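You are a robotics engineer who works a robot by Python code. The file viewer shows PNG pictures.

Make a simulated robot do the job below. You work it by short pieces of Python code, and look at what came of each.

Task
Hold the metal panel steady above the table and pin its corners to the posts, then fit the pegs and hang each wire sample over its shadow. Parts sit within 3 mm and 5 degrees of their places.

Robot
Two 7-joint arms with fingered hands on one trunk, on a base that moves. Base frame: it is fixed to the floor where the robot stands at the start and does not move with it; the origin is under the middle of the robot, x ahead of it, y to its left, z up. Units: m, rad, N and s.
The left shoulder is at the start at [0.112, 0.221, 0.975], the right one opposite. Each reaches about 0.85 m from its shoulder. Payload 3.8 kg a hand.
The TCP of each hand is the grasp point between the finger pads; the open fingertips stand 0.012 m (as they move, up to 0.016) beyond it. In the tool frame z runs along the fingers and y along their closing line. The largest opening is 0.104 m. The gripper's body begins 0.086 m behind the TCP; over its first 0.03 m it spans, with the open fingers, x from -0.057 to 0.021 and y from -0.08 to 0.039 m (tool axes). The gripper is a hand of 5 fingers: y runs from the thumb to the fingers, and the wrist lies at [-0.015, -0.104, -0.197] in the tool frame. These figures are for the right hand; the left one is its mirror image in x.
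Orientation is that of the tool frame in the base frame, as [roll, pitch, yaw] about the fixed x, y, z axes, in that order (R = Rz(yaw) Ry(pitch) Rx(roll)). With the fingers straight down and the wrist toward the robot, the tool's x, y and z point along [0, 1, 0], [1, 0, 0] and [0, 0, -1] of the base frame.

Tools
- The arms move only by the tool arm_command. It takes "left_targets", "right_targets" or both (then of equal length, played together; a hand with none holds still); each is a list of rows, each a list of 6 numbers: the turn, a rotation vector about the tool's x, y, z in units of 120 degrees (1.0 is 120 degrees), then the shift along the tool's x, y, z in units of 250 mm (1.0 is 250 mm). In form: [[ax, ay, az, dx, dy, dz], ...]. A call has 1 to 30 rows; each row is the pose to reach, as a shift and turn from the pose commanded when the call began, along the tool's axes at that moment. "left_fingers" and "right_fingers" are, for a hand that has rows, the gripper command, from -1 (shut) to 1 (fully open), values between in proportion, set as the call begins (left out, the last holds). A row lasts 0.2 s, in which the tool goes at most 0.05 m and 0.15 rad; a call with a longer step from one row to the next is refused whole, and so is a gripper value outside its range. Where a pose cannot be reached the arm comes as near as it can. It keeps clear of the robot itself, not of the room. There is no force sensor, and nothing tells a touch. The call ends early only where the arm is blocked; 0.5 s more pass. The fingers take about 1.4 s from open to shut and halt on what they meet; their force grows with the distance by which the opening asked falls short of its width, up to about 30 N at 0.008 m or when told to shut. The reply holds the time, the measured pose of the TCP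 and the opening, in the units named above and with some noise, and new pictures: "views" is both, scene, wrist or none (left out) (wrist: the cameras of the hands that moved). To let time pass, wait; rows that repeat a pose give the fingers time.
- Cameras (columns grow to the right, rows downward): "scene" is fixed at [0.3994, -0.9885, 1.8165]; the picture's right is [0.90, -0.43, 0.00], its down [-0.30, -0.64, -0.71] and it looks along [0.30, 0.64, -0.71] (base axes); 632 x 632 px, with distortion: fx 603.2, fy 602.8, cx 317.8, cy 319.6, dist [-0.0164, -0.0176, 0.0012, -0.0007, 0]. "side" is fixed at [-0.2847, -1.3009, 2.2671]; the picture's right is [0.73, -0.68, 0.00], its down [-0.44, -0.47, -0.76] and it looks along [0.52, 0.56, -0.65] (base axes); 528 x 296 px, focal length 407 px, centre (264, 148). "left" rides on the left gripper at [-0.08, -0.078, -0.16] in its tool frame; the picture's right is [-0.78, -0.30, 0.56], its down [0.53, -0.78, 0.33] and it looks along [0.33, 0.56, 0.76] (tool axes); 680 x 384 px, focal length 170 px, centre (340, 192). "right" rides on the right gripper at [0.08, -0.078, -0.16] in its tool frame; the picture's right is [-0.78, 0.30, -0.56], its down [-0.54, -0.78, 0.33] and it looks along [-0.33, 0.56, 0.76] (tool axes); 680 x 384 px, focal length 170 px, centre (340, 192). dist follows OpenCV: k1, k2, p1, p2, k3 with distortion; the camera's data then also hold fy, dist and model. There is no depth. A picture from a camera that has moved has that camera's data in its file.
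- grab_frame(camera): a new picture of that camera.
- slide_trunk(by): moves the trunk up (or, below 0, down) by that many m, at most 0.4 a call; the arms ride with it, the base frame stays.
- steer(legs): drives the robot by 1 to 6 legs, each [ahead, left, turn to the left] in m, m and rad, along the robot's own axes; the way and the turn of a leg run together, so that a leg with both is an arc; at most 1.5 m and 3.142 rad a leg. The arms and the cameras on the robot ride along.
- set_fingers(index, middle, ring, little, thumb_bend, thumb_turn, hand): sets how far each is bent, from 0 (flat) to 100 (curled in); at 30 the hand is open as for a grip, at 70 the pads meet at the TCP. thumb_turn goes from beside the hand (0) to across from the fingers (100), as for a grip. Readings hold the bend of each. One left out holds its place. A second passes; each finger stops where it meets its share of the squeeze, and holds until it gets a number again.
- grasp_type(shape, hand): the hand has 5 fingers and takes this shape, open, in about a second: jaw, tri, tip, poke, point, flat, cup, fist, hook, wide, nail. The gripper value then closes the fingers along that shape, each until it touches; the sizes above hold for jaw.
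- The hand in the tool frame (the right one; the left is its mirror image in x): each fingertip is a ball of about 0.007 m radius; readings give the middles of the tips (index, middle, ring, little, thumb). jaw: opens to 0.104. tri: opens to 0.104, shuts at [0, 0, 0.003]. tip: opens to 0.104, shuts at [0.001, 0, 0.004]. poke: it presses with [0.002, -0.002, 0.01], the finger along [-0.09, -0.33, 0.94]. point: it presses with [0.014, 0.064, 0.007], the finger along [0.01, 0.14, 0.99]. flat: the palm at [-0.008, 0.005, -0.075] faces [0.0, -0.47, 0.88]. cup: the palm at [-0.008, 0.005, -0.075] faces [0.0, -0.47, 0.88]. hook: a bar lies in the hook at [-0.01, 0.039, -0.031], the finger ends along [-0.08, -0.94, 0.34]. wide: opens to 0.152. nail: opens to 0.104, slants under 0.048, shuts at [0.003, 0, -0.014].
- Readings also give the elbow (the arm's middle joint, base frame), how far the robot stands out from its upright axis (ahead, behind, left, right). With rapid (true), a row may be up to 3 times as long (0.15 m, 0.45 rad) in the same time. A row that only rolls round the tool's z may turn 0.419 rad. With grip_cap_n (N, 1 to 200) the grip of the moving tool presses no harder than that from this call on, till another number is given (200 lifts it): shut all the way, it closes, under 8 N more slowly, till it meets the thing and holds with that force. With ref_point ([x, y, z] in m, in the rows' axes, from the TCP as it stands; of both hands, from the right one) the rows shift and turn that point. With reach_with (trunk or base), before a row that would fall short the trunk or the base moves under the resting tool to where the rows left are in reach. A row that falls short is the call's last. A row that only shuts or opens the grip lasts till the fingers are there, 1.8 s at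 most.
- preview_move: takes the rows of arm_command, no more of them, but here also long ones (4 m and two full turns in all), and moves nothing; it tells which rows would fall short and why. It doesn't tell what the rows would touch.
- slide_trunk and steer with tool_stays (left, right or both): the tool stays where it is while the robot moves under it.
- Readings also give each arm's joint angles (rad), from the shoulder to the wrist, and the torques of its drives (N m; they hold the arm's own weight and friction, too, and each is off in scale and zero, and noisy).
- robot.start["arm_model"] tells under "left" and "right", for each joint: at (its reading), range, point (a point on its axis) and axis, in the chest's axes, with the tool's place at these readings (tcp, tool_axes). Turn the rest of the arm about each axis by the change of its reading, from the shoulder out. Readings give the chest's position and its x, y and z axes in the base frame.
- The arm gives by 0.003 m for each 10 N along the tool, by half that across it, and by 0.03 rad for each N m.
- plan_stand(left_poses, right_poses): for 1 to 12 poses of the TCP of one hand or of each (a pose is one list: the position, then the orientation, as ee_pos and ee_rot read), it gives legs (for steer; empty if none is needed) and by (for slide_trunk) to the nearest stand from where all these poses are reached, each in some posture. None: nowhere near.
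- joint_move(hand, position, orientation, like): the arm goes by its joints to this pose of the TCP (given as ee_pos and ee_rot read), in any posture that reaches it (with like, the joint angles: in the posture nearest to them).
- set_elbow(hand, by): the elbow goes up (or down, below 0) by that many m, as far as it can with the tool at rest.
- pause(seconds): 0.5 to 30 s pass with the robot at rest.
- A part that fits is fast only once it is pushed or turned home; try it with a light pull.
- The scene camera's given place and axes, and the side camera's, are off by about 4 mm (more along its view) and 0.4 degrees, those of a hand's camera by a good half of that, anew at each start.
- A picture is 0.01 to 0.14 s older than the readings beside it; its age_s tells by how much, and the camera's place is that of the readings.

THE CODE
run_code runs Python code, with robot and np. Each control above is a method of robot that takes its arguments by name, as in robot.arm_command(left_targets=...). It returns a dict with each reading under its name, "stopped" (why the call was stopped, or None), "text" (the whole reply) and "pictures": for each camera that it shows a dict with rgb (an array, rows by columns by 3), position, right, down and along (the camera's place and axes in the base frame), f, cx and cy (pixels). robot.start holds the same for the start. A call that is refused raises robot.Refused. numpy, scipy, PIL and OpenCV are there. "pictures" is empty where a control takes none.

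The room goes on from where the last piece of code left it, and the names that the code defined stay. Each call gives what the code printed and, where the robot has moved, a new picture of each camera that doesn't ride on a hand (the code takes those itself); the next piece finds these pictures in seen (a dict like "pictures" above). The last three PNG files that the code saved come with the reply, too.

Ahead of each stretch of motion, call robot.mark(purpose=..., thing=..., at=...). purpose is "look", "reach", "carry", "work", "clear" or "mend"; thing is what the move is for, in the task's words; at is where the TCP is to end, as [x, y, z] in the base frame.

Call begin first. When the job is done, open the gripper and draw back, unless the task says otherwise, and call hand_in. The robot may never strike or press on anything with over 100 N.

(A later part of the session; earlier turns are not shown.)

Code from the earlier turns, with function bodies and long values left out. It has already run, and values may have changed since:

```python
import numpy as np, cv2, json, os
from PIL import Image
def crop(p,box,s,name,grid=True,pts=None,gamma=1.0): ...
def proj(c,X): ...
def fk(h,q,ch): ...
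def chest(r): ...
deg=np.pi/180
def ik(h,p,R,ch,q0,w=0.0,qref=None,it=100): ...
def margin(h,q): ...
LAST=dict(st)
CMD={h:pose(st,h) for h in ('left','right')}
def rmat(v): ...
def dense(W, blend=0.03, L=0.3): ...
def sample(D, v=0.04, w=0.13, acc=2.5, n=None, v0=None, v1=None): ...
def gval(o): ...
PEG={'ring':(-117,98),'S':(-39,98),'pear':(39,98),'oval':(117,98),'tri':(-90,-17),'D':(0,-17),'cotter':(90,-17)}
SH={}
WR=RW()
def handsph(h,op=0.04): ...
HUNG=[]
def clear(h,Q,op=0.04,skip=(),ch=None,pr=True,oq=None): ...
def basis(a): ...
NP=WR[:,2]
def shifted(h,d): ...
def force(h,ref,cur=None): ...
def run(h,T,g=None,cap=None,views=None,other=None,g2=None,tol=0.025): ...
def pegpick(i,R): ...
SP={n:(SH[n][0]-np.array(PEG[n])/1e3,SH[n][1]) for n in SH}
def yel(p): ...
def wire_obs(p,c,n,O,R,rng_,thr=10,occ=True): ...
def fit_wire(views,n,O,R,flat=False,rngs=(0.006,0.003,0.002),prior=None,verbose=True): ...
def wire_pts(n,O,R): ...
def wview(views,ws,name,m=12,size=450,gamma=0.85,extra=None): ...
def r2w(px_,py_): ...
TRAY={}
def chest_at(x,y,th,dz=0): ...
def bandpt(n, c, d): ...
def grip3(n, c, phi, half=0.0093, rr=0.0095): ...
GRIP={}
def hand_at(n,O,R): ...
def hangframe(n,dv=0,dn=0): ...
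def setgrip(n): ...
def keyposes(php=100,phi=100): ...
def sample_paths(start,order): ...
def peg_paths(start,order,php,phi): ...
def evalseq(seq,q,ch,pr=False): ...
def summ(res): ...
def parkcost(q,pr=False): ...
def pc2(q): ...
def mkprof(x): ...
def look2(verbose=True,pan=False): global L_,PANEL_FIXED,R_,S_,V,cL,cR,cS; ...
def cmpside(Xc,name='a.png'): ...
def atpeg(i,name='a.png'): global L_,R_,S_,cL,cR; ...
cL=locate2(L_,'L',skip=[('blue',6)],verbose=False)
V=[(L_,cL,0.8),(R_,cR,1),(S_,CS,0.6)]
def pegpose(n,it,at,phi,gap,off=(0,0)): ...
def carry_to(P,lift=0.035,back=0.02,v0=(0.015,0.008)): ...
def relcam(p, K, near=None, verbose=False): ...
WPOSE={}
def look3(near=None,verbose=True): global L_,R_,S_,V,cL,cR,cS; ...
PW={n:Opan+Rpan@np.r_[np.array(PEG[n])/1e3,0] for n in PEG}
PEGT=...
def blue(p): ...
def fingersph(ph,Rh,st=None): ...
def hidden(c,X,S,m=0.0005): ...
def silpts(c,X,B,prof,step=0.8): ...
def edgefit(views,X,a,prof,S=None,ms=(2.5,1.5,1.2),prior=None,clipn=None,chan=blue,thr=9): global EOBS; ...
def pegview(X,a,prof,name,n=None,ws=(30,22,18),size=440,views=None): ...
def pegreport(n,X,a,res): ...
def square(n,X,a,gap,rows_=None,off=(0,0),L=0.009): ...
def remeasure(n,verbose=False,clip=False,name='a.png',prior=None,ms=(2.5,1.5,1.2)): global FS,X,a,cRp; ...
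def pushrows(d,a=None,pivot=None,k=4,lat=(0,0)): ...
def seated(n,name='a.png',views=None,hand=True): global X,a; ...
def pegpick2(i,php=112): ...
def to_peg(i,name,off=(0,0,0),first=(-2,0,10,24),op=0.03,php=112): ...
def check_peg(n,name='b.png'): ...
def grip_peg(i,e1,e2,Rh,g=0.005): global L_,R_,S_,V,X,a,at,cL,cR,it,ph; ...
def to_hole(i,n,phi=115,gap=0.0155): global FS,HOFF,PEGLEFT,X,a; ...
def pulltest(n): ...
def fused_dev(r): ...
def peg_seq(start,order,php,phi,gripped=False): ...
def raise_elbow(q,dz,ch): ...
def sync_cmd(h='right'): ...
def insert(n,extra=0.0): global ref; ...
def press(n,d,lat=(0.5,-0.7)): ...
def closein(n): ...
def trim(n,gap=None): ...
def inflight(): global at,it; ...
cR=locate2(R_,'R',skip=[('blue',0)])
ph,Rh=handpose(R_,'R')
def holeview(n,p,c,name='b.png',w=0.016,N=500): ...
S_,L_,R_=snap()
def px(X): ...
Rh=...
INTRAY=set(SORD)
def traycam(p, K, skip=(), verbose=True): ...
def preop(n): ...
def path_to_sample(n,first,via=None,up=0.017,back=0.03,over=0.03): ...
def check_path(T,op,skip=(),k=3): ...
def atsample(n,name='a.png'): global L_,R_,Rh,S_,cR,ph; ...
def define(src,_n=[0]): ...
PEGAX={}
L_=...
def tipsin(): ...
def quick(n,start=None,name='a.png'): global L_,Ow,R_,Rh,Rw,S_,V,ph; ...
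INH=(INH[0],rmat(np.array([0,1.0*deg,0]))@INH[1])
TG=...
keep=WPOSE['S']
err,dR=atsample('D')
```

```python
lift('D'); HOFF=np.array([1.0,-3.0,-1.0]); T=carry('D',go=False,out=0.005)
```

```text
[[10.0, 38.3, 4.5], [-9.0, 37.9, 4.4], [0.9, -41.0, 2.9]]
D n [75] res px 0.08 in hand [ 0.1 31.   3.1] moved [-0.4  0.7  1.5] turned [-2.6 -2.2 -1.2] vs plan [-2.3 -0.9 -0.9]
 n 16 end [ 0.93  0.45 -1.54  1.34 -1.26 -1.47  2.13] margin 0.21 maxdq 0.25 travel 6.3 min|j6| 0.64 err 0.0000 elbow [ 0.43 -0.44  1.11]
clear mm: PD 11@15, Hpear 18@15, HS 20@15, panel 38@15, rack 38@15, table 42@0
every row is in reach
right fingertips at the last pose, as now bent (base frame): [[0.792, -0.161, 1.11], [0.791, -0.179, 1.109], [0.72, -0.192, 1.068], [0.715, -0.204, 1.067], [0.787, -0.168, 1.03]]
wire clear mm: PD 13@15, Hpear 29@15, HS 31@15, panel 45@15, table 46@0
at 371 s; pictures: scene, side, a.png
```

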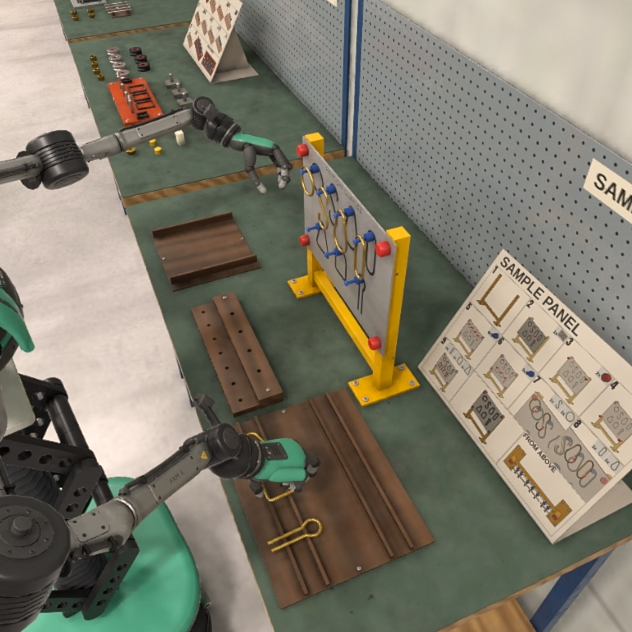

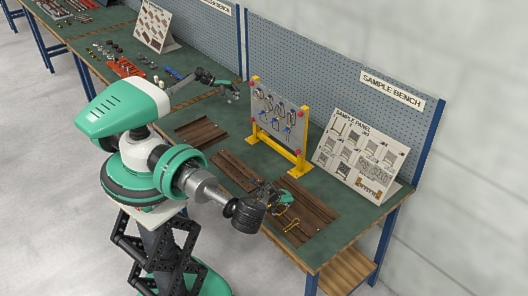

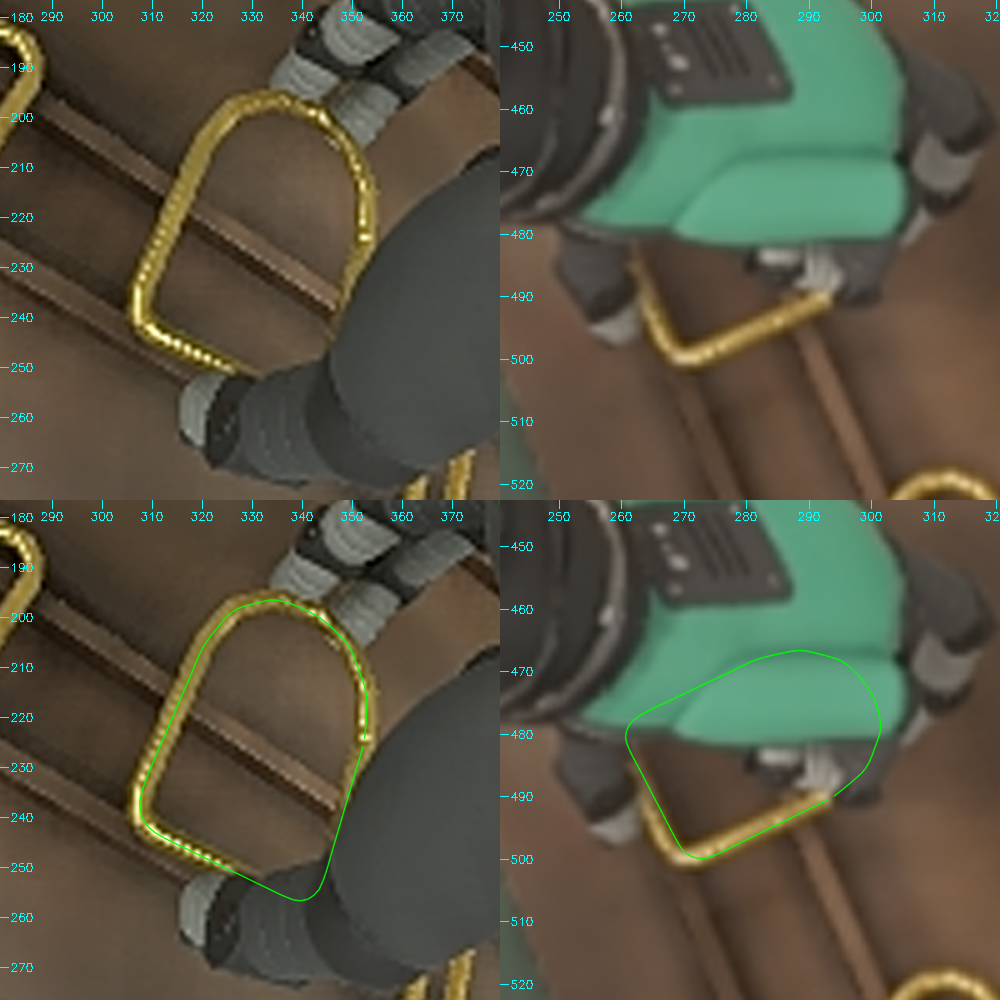

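```python
INH=(INH[0]+[0.0002,-0.0003,-0.0008],rmat(np.array([1.5,1.0,0.7])*deg)@INH[1])
t,w=carry('D',out=0.005); print(tipsin(),LAST['right_bend'])
Image.fromarray(L_['rgb']).resize((1360,768),Image.BICUBIC).save('b.png')
```

```text
n 16 end [ 0.93  0.43 -1.54  1.31 -1.28 -1.49  2.13] margin 0.21 maxdq 0.25 travel 6.4 min|j6| 0.64 err 0.0000 elbow [ 0.43 -0.43  1.11]
clear mm: PD 11@15, Hpear 17@15, HS 20@15, rack 33@15, panel 37@15, table 42@0
every row is in reach
right fingertips at the last pose, as now bent (base frame): [[0.793, -0.161, 1.11], [0.792, -0.179, 1.109], [0.721, -0.191, 1.067], [0.716, -0.203, 1.066], [0.79, -0.17, 1.03]]
wire clear mm: PD 13@15, Hpear 29@15, HS 31@15, panel 45@15, table 48@0
right [ 0.7879 -0.1715  1.0716] [ 1.587 -0.003  1.528] open 0.0648  dev mm [ 0.  -2.1 -0.2] mrad [-0.  2. -1.]
   q [0.974, 0.442, -1.595, 1.319, -1.239, -1.515, 2.135] tau [15.24, 0.24, 6.1, 2.22, -0.75, -0.52, -0.06] bend [46.0, 46.0, 100.0, 100.0, 44.0, 99.0]
t 375.0 base [0.1546, -0.1506, 0.134] chest [0.1358, -0.1512, 1.2781] [0.9906, 0.1327, -0.0324]
[[10.0, 38.3, 4.5], [-9.0, 37.9, 4.4], [0.9, -41.0, 2.9]]
D n [70, 96, 17] res 0.14 bias [-0.07 -0.05  0.22] sd twist 0.5 hand offset [ 2.1 -2.6 -1.4] in hand [ 0.6 30.2  1.8] turned [ 0.4  0.1 -0.1]
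top wire vs rest (u,v,n) [ 0.7  6.9 25. ] turn deg [-0.6  0.   0.2]
[[-9.4, 8.1, -2.8], [9.6, 7.6, -2.6], [-0.7, -71.2, -0.7]] [46.0, 46.0, 100.0, 100.0, 44.0, 99.0]
at 375 s; pictures: scene, side, a.png, b.png
```

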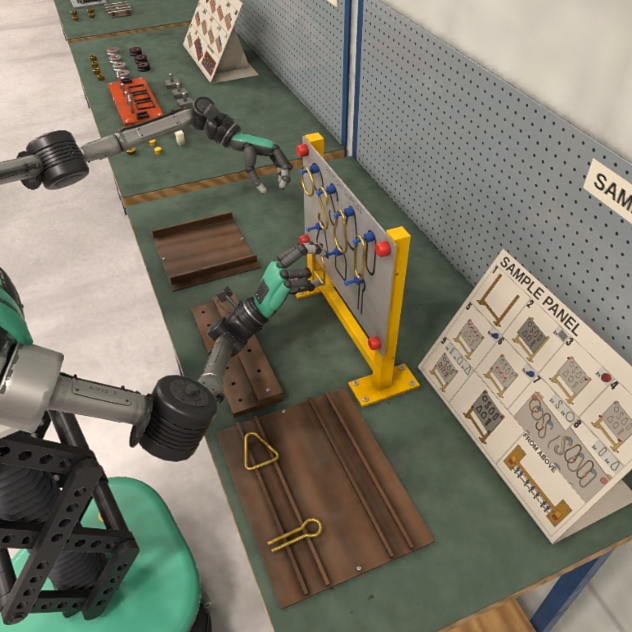

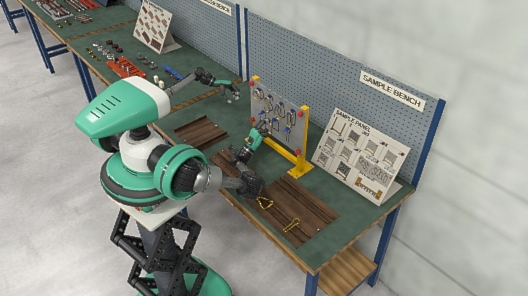

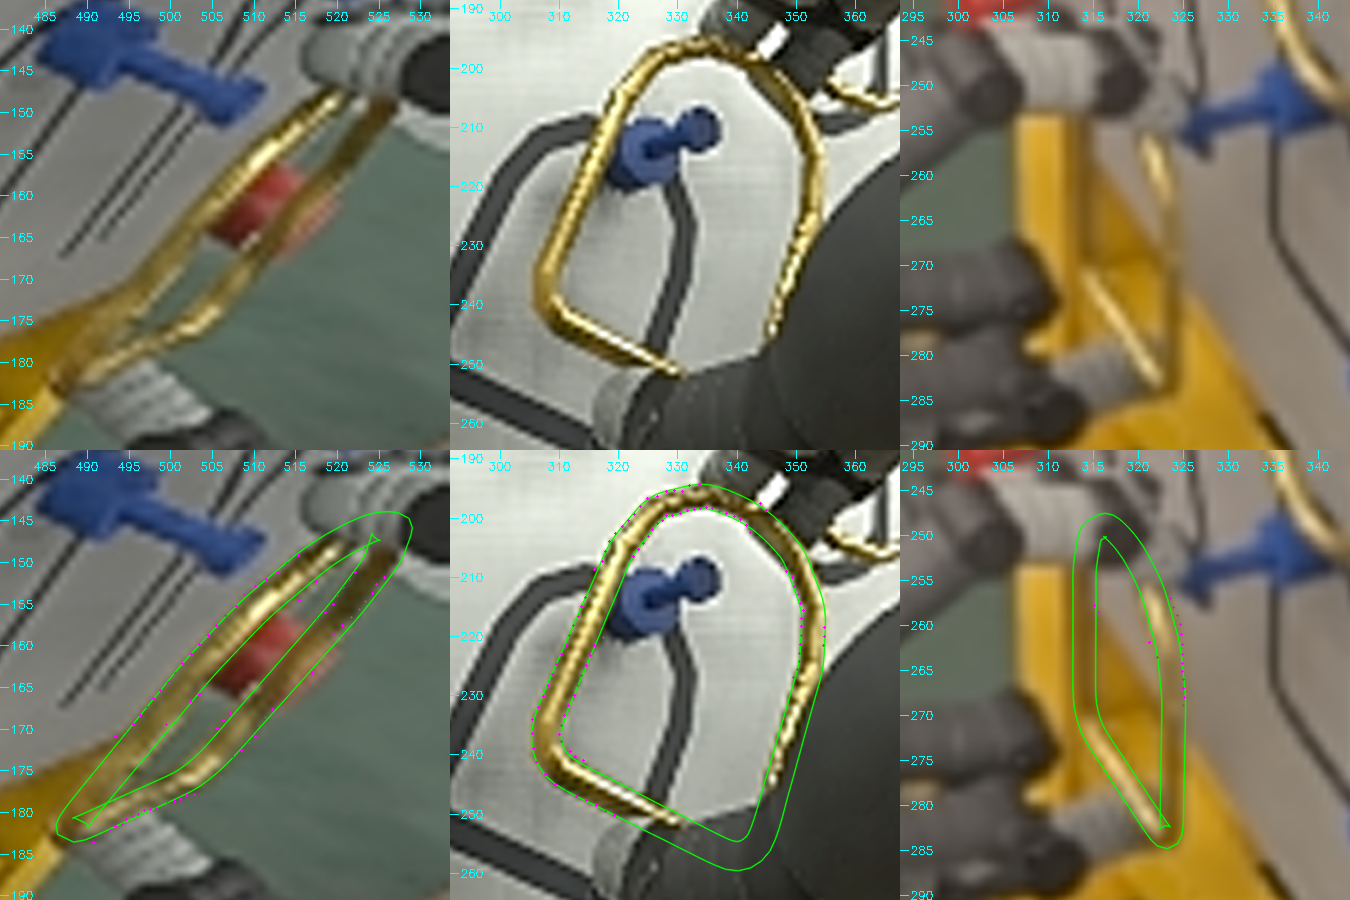

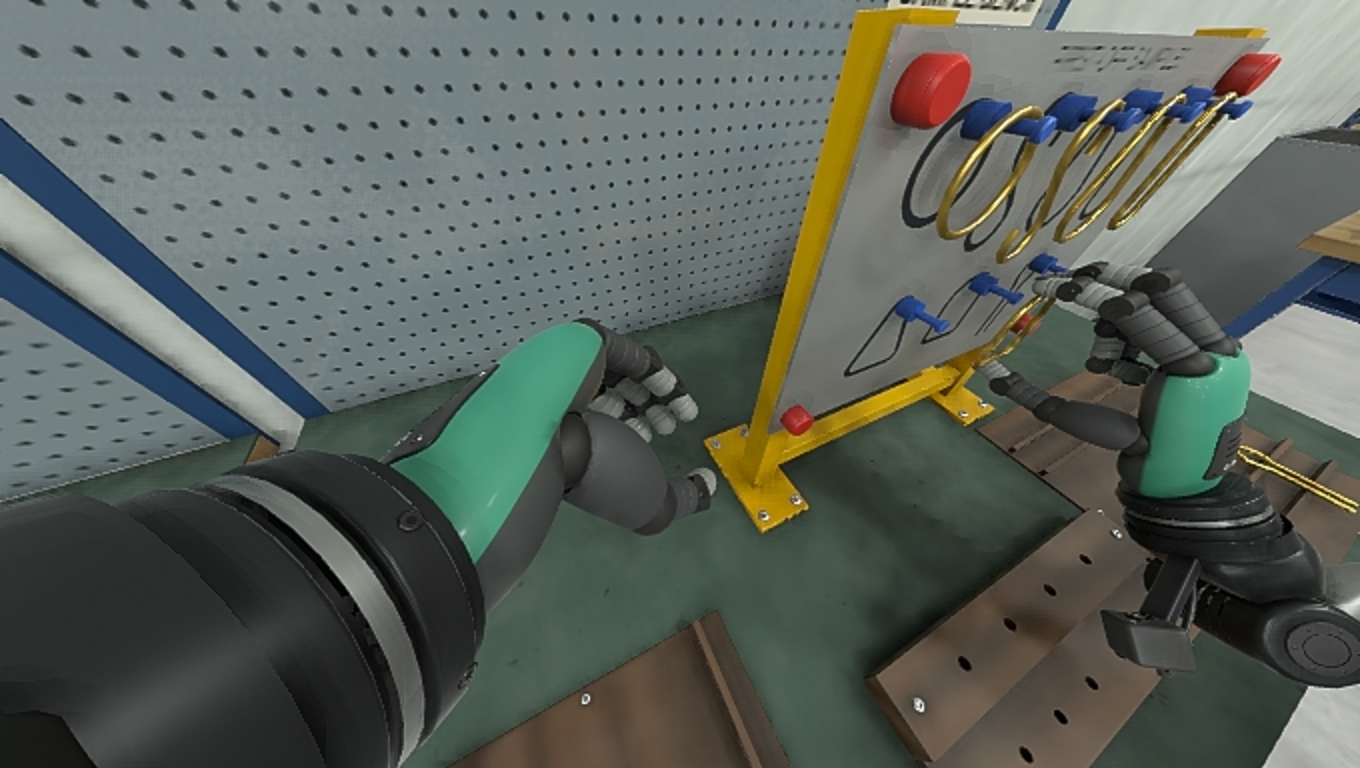

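```python
q=np.array(LAST['right_joint angles']); p,R,P,A=fk('right',q,chest(LAST)); print(np.round(P[5],3),np.round(A[5],2))
box=(540,250,680,370); s=8; im=crop(L_,box,s,None,gamma=0.55); b=basis(A[5])
for d,col in ((-0.06,(255,0,0)),(-0.045,(255,255,0)),(-0.03,(0,255,0)),(0.045,(255,255,0))):
    th=np.linspace(0,2*np.pi,40); X=P[5]+A[5]*d+0.024*(np.outer(np.cos(th),b[:,0])+np.outer(np.sin(th),b[:,1])); U=proj(cL,X)
    cv2.polylines(im,[np.round((U-box[:2]+.5)*s).astype(np.int32)],True,col,1); print(d,'lowest z %.3f'%X[:,2].min())
Image.fromarray(im).save('a.png')
```

```text
[ 0.59  -0.177  0.971] [-0.47  0.55  0.68]
-0.06 lowest z 0.912
-0.045 lowest z 0.923
-0.03 lowest z 0.933
0.045 lowest z 0.984
at 375 s; pictures: a.png
```

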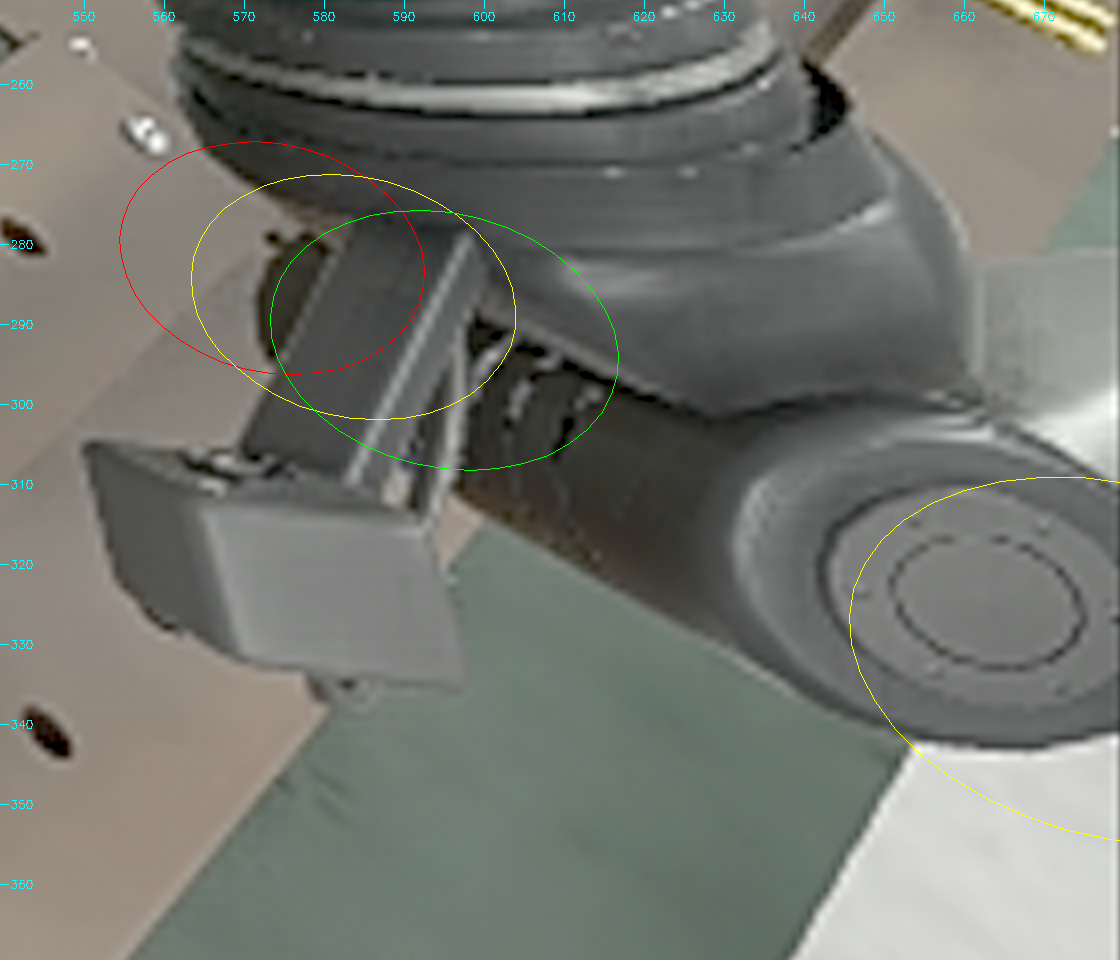

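```python
YAW=0.5
ref=dict(LAST); hook_on('D',dv=0.5,du=-0.1,dn=0.0,hi=6); print('F',np.round(force('right',ref),1)); t,w=atpanel('D'); print(tipsin(),LAST['right_bend'])
```

```text
top wire vs rest (u,v,n) [ 0.7  6.9 25. ] turn deg [-0.6  0.   0.2]
F [0.4 0.1 1. ]
D n [105, 78, 65] res 0.18 bias [-0.03 -0.04  0.21] sd twist 0.4 hand offset [ 1.9 -3.1 -1.4] in hand [ 0.  30.6  1.8] turned [-0.3  0.9  0.6]
top wire vs rest (u,v,n) [0.3 0.4 0. ] turn deg [ 0.5  1.1 -0.5]
[[-10.0, 7.6, -2.9], [9.0, 7.3, -2.5], [-0.4, -71.7, -0.2]] [46.0, 46.0, 100.0, 100.0, 44.0, 99.0]
at 376 s; pictures: scene, side, a.png
```

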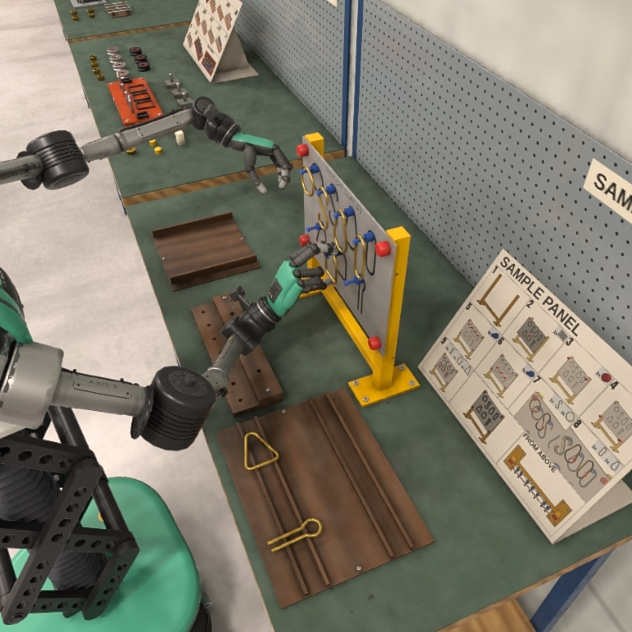

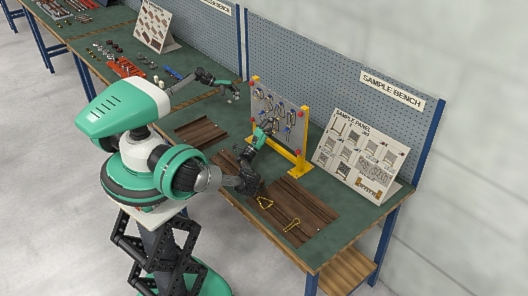

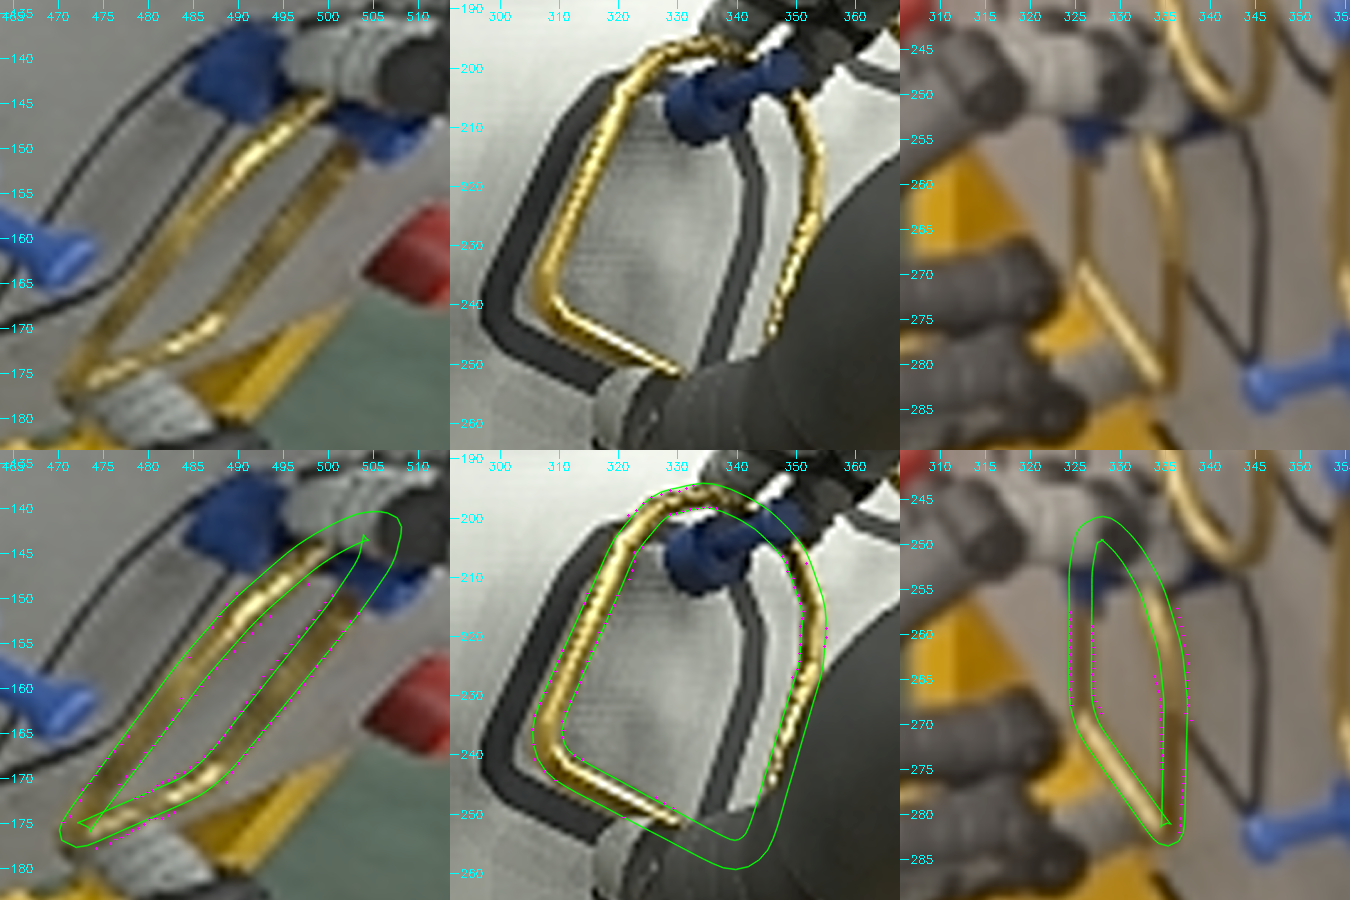

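```python
robot.mark(purpose='clear',thing='wire sample: D ring',at=[float(x) for x in shifted('right',[0,0,26])[0]])
run('right',[CMD['right']],g=gval(0.082)); print(LAST['clock'],LAST['right_bend']); t,w=atpanel('D',grip=False,start=(Ow,Rw)); print(tipsin())
HUNG.append('D'); WPOSE['D']=(Ow.copy(),Rw.copy()); check_hung('S',None,True); check_hung('pear',None,True)
```

```text
377.8 [39.0, 39.0, 96.0, 97.0, 38.0, 99.0]
D n [88, 88, 72] res 0.15 bias [-0.07 -0.03  0.2 ] sd twist 0.4 top wire vs rest (u,v,n) [ 0.1 -0.1 -0.1] turn deg [-0.6  0.9  2.2]
[[-8.5, 18.3, -1.9], [9.8, 17.2, -1.4], [-3.5, -79.0, -1.0]]
S n [90, 98, 78] res 0.15 bias [-0.13  0.22 -0.05] sd twist 0.5 top wire vs rest (u,v,n) [ 0.1 -0.   0.8] turn deg [-0.1  4.9  0.8]
   vs shadow: mean [ 1.  -0.   0.8] max 2.7
pear n [141, 114, 39] res 0.17 bias [-0.1   0.19 -0.05] sd twist 0.3 top wire vs rest (u,v,n) [1.1 0.1 0.2] turn deg [ 0.4  0.8 -0.9]
   vs shadow: mean [-0.   0.1 -0.1] max 0.8
at 378 s; pictures: scene, side, a.png
```

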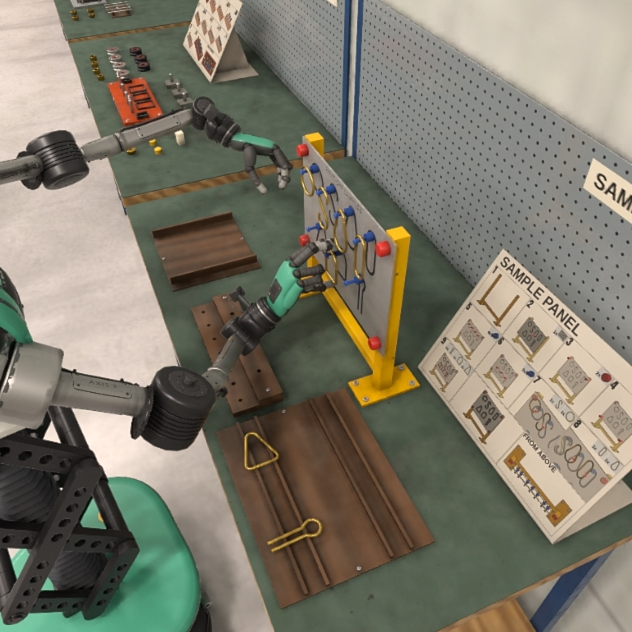

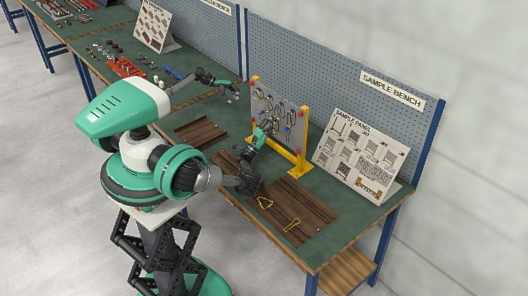

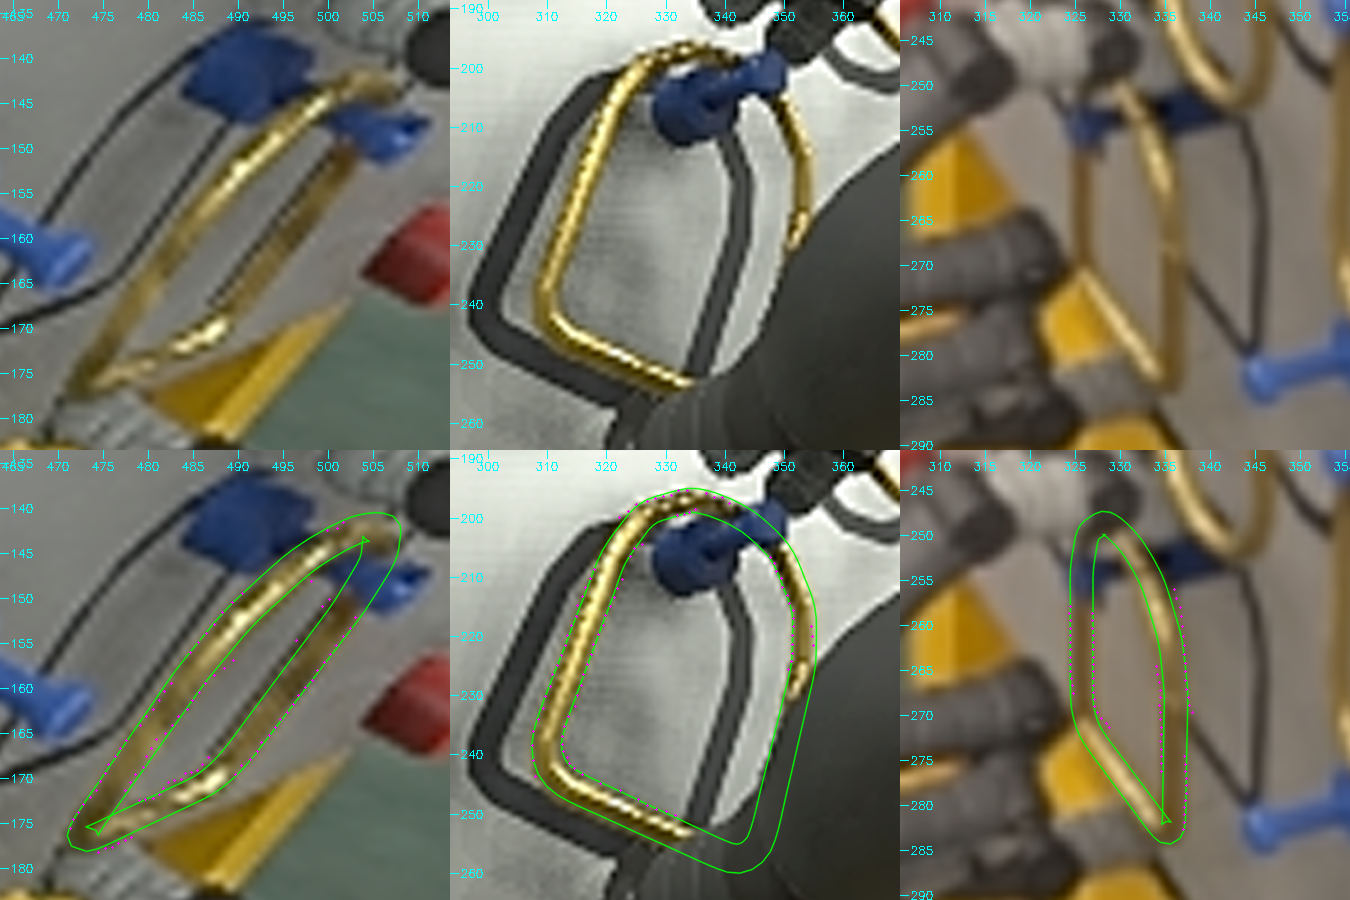

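```python
print(HUNG,INTRAY,LAST['clock'],LAST['right_opening'])
t,w=atpanel('D',grip=False,start=WPOSE['D']); WPOSE['D']=(Ow.copy(),Rw.copy())
d=(wire_pts('D',Ow,Rw)-wire_pts('D',*hangframe('D')))@WR*1e3; print('vs shadow mean',np.round(d.mean(0),1),'max %.1f'%np.linalg.norm(d,axis=1).max())
W=(wire_pts('S',*WPOSE['S'])-neck('S'))@WR*1e3; sel=W[(W[:,0]<-8)&(W[:,1]>-25)]; print(np.round(sel,1))
i=np.argmin(np.abs(sel[:,1]+8.0)); u,v,nn=sel[i]
wv=(-3,0,0)
A=tip_to2('S',u,v,27,wv,k=1); B=tip_to2('S',u,v,nn+8.6+3.0,wv,k=1); p,R=CMD['right']
T=sample(dense([CMD['right'],(p+NP*0.028,R),A,B],[0.007,0.006]),v=0.04,v0=(0.012,0.004),v1=(0.006,0.004))
c,ok=check_path(T+[(B[0]-NP*0.005,B[1])],0.082,k=2); print(np.round([(t[0]-p)@WR*1e3 for t in T],1))
# true distances from the hand's spheres to the hung wires at the end of the push
Hs=handsph('right',0.082); Pe=B[0]-NP*0.005+(ph-p); Sp=Pe+Hs[:,:3]@B[1].T
for n in HUNG:
    D_=np.linalg.norm(Sp[:,None]-wire_pts(n,*WPOSE[n])[None],axis=2)-Hs[:,3:4]-0.0025; k=np.argsort(D_.min(1))[:3]; print(n,[(int(j),round(D_[j].min()*1e3,1)) for j in k])
```

```text
['ring', 'S', 'oval', 'pear', 'D'] {'cotter', 'tri'} 377.8 0.083
D n [87, 87, 74] res 0.14 bias [-0.08 -0.03  0.2 ] sd twist 0.4 top wire vs rest (u,v,n) [ 0.2 -0.  -0.1] turn deg [-0.5  0.9  2.2]
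vs shadow mean [2.1 1.1 0.2] max 3.7
[[ -8.6   3.2   1.6]
 [-10.2   1.9   1.7]
 [-11.7   0.4   1.8]
 [-13.1  -1.1   2. ]
 [-14.4  -2.8   2.1]
 [-15.4  -4.7   2.2]
 [-16.   -6.7   2.2]
 [-16.4  -8.8   2.3]
 [-16.6 -10.9   2.3]
 [-16.5 -13.    2.3]
 [-16.1 -15.1   2.2]
 [-15.4 -17.    2.2]
 [-14.5 -18.9   2.1]
 [-13.5 -20.8   2. ]
 [-12.4 -22.5   1.9]
 [-11.2 -24.1   1.8]]
 n 11 end [ 1.08  0.33 -1.5   1.37 -1.12 -1.41  1.93] margin 0.49 maxdq 0.09 travel 1.4 min|j6| 1.41 err 0.0000 elbow [ 0.46 -0.4   1.14]
clear mm: HS -1@8, PS 3@8, Hring 7@8, Ptri 12@8, PD 13@0, Hpear 18@0
every row is in reach
right fingertips at the last pose, as now bent (base frame): [[0.81, -0.095, 1.2], [0.809, -0.113, 1.2], [0.745, -0.127, 1.149], [0.738, -0.137, 1.148], [0.803, -0.104, 1.104]]
[[  0.    0.    2.1]
 [  0.    0.    9.2]
 [ -1.2   1.6  26.6]
 [-20.3  27.4  29. ]
 [-41.4  55.9  30.1]
 [-56.6  76.4  30.9]
 [-64.5  87.1  29.3]
 [-65.1  88.   22.4]
 [-65.1  88.   19.2]
 [-65.1  88.   18.2]]
ring [(0, np.float64(10.2)), (1, np.float64(18.7)), (7, np.float64(25.4))]
S [(7, np.float64(-4.0)), (0, np.float64(7.6)), (8, np.float64(7.8))]
oval [(30, np.float64(116.2)), (31, np.float64(117.2)), (32, np.float64(120.4))]
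pear [(30, np.float64(41.3)), (31, np.float64(42.3)), (32, np.float64(48.5))]
D [(14, np.float64(40.4)), (15, np.float64(45.4)), (16, np.float64(52.6))]
at 378 s; pictures: scene, side, a.png
```

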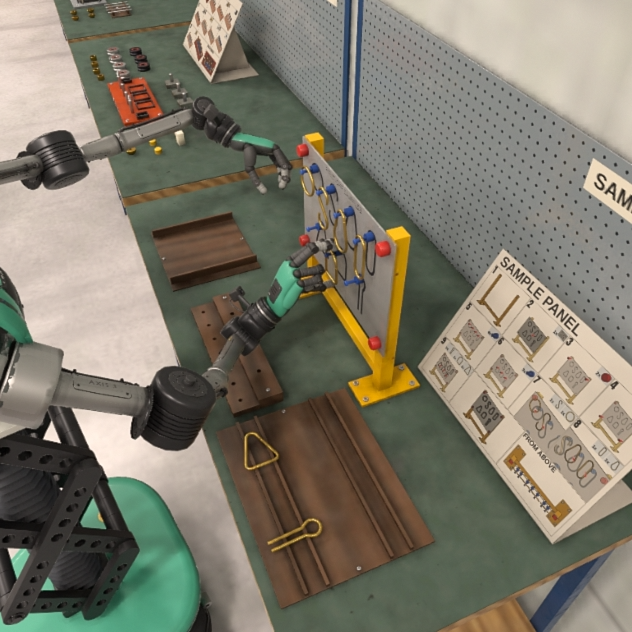

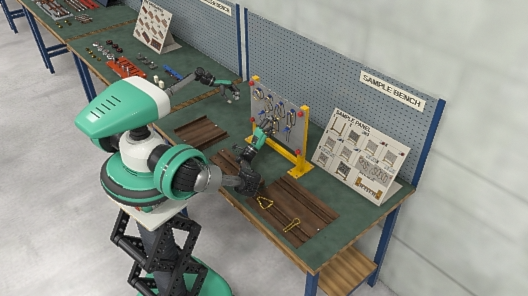

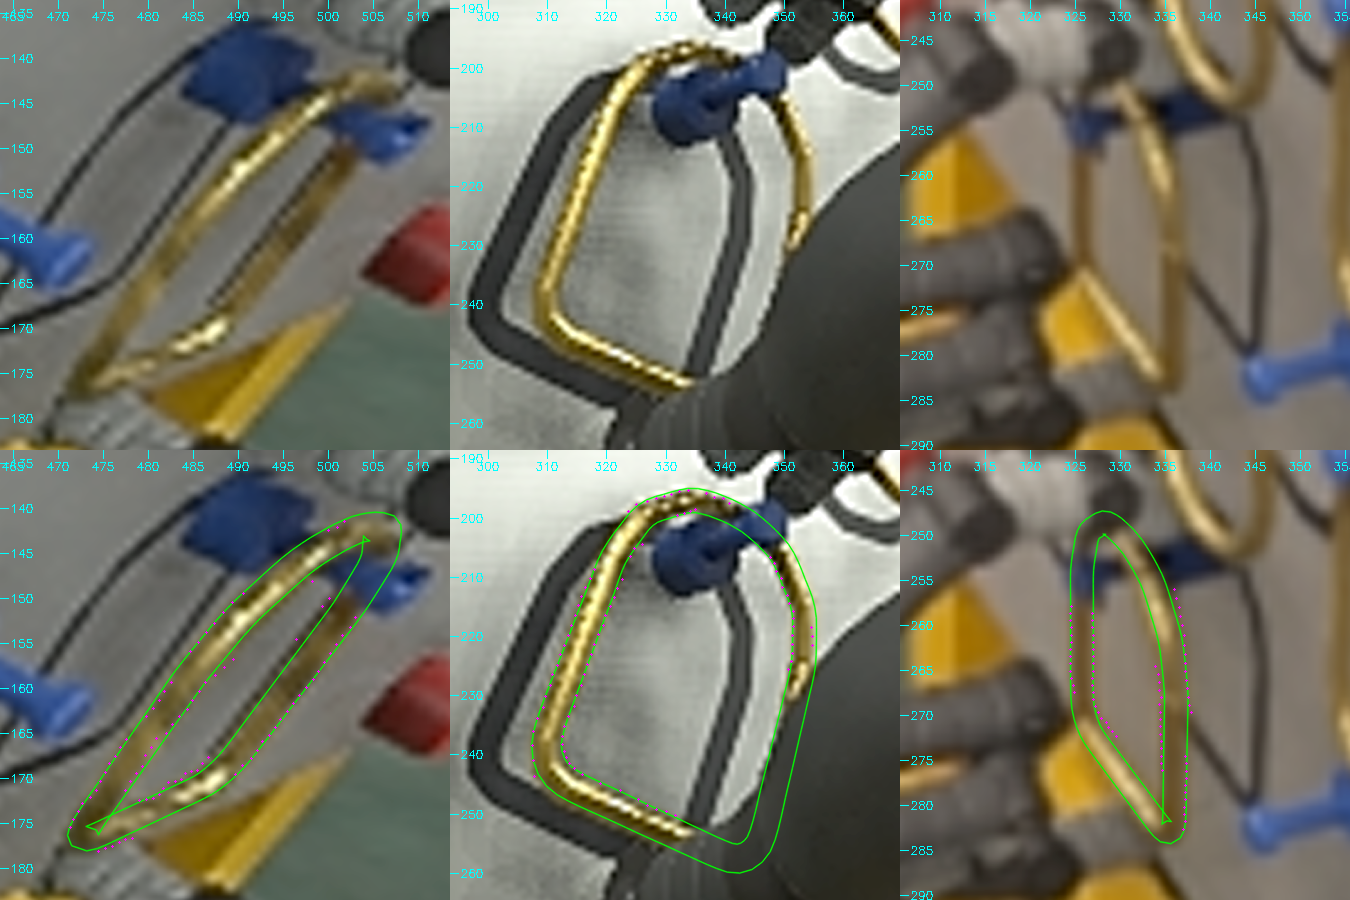

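```python
FS=fingersph(ph,Rh)
X,a,res=edgefit(V,*PEGAX['D'],PEGT,FS,ms=(2,1.5,1.2)); print('peg D 3 views: base',np.round((X-PW['D'])@WR*1e3,2),'axis',np.round(a@WR,3),'neck',np.round((X+a*0.021-PW['D'])@WR*1e3,2),'old neck',np.round((neck('D')-PW['D'])@WR*1e3,2))
def planeview(p,c,n,dn,w=0.045,cv=-0.03,N=620,gamma=0.8):
    g=np.linspace(-w,w,N); uu,vv=np.meshgrid(g,-g); P=PW[n]+uu[...,None]*WR[:,0]+(vv+cv)[...,None]*WR[:,1]+NP*dn
    U=proj(c,P.reshape(-1,3)).reshape(N,N,2).astype(np.float32); im=np.clip(cv2.remap(p['f32'],U[...,0],U[...,1],cv2.INTER_CUBIC),0,255); im=(255*(im/255)**gamma).astype(np.uint8)
    f=lambda Q:np.c_[(Q[:,0]+w),(w-(Q[:,1]-cv))]/(2*w)*(N-1)
    cv2.polylines(im,[np.round(f(SP[n][0])*16).astype(np.int32)],SP[n][1],(0,255,255),1,cv2.LINE_AA,4)
    q=f(np.zeros((1,2)))[0]; cv2.circle(im,(int(q[0]),int(q[1])),int(0.0026/(2*w)*N),(255,0,255),1); return im
Image.fromarray(np.hstack([planeview(R_,cR,'D',0.0),planeview(R_,cR,'D',0.021)])).save('a.png')
print(np.round(SP['D'][0][SP['D'][0][:,1]>-3]*1e3,1).tolist(), 'COM',np.round(SP['D'][0].mean(0)*1e3,2))
print('shadow vs SP top/bottom',np.round(SH['D'][0].max(0)*1e3-PEG['D'],1),np.round(SH['D'][0].min(0)*1e3-PEG['D'],1))
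```

```text
peg D 3 views: base [-0.36 -0.57  0.57] axis [ 0.025 -0.007  1.   ] neck [ 0.16 -0.71 21.56] old neck [ 0.57 -0.3  21.  ]
[[23.8, -19.0], [23.4, -17.1], [23.0, -15.2], [22.5, -13.3], [21.9, -11.4], [21.4, -9.6], [20.6, -7.8], [19.4, -6.2], [18.1, -4.8], [16.8, -3.5], [15.5, -2.1], [14.1, -0.7], [12.6, 0.5], [11.0, 1.5], [9.2, 2.2], [7.3, 2.7], [5.5, 3.2], [3.6, 3.5], [1.7, 3.7], [-0.2, 3.7], [-2.1, 3.6], [-3.9, 3.4], [-5.8, 3.0], [-7.7, 2.7], [-9.5, 2.1], [-11.3, 1.4], [-13.0, 0.4], [-14.5, -0.8], [-15.9, -2.2], [-17.2, -3.5], [-18.6, -4.9], [-19.9, -6.3], [-20.9, -8.0], [-21.7, -9.8], [-22.2, -11.7], [-22.7, -13.6], [-23.2, -15.5], [-23.6, -17.4], [-24.0, -19.4], [-24.1, -21.3], [-24.2, -23.3], [-24.1, -25.3], [-24.1, -27.3], [-24.1, -29.3], [-24.1, -31.3], [-24.1, -33.3], [-24.1, -35.3], [-24.1, -37.3], [-24.1, -39.3], [-24.1, -41.3], [-24.1, -43.3], [-24.1, -45.3], [-24.1, -47.2], [-24.2, -49.2], [-24.1, -51.2], [-24.0, -53.2], [-23.9, -55.2], [-23.4, -57.1], [-22.5, -58.7], [-21.2, -60.0], [-19.6, -60.9], [-17.7, -61.3], [-15.8, -61.4], [-13.8, -61.5], [-11.8, -61.5], [-9.8, -61.4], [-7.8, -61.4], [-5.8, -61.4], [-3.8, -61.5], [-1.8, -61.5], [0.2, -61.5], [2.2, -61.5], [4.2, -61.4], [6.2, -61.4], [8.1, -61.4], [10.1, -61.4], [12.1, -61.4], [14.1, -61.4], [16.1, -61.4], [18.1, -61.2], [19.9, -60.7], [21.4, -59.7], [22.7, -58.4], [23.5, -56.8], [23.9, -54.9], [24.0, -52.9], [24.0, -50.9], [24.0, -48.9], [24.0, -46.9], [24.0, -44.9], [24.0, -42.9], [24.0, -40.9], [24.0, -38.9], [24.0, -36.9], [24.0, -34.9], [24.0, -32.9], [24.0, -31.0], [24.0, -29.0], [24.0, -27.0], [24.0, -25.0], [24.1, -23.0], [24.0, -21.0]] COM [ -0.04 -31.34]
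shadow vs SP top/bottom [24.1  3.7] [-24.2 -61.5]
at 378 s; pictures: a.png
```

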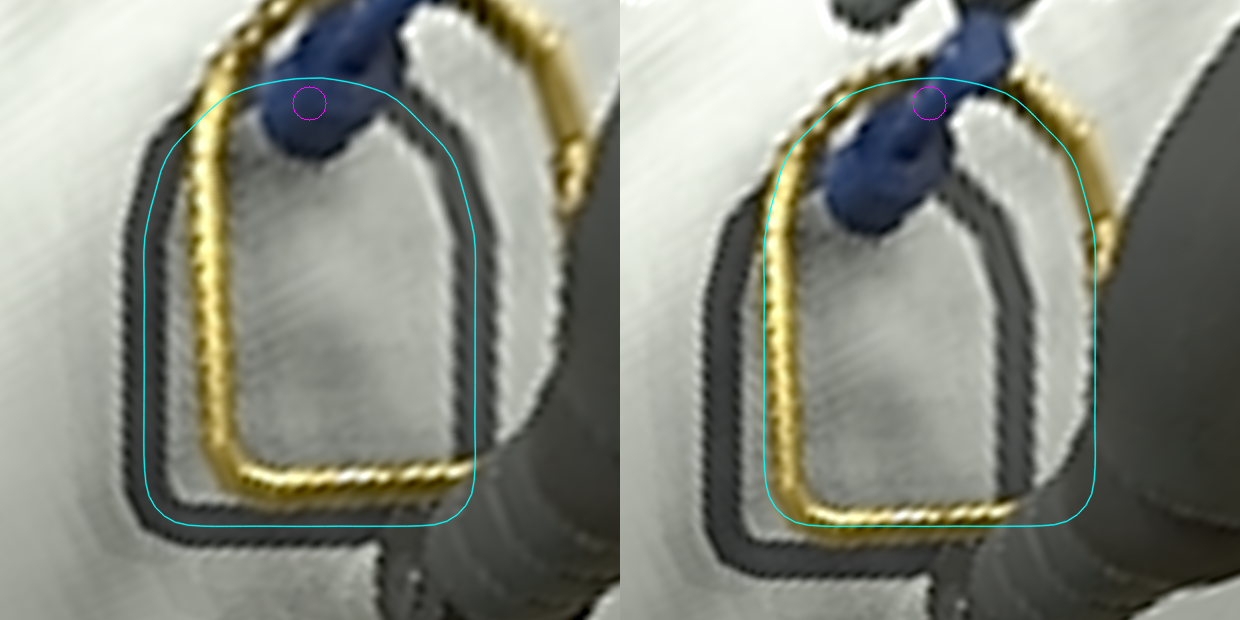

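```python
robot.mark(purpose='mend',thing='wire sample: S hook',at=[float(x) for x in B[0]])
run('right',T); t,w=atpanel('S',grip=False,start=WPOSE['S']); g=tipgap('S',1); print(LAST['right_fingertips'][1]); check_hung('D','b.png',True); check_hung('ring',None,True)
```

```text
S n [77, 62, 94] res 0.14 bias [-0.11 -0.07  0.23] sd twist 0.6 top wire vs rest (u,v,n) [ 0.4 -0.4  0.8] turn deg [0.  4.9 0.7]
tip at [-16.7  -8.8  13.8] to wire [  0.6  -0.3 -11.6] gap 2.1
[-0.0091, 0.0477, 0.0038]
D n [54, 86, 117] res 0.17 bias [-0.09  0.19 -0.06] sd twist 0.3 top wire vs rest (u,v,n) [-0.4 -0.4  0. ] turn deg [-0.3  0.7  3. ]
   vs shadow: mean [2.  0.8 0.2] max 4.0
ring n [82, 32, 94] res 0.14 bias [-0.07  0.23 -0.03] sd twist 0.3 top wire vs rest (u,v,n) [ 1.5 -0.  -0.2] turn deg [-0.4  1.9 -0. ]
   vs shadow: mean [ 1.2  0.3 -0.1] max 1.6
at 380 s; pictures: scene, side, a.png, b.png
```

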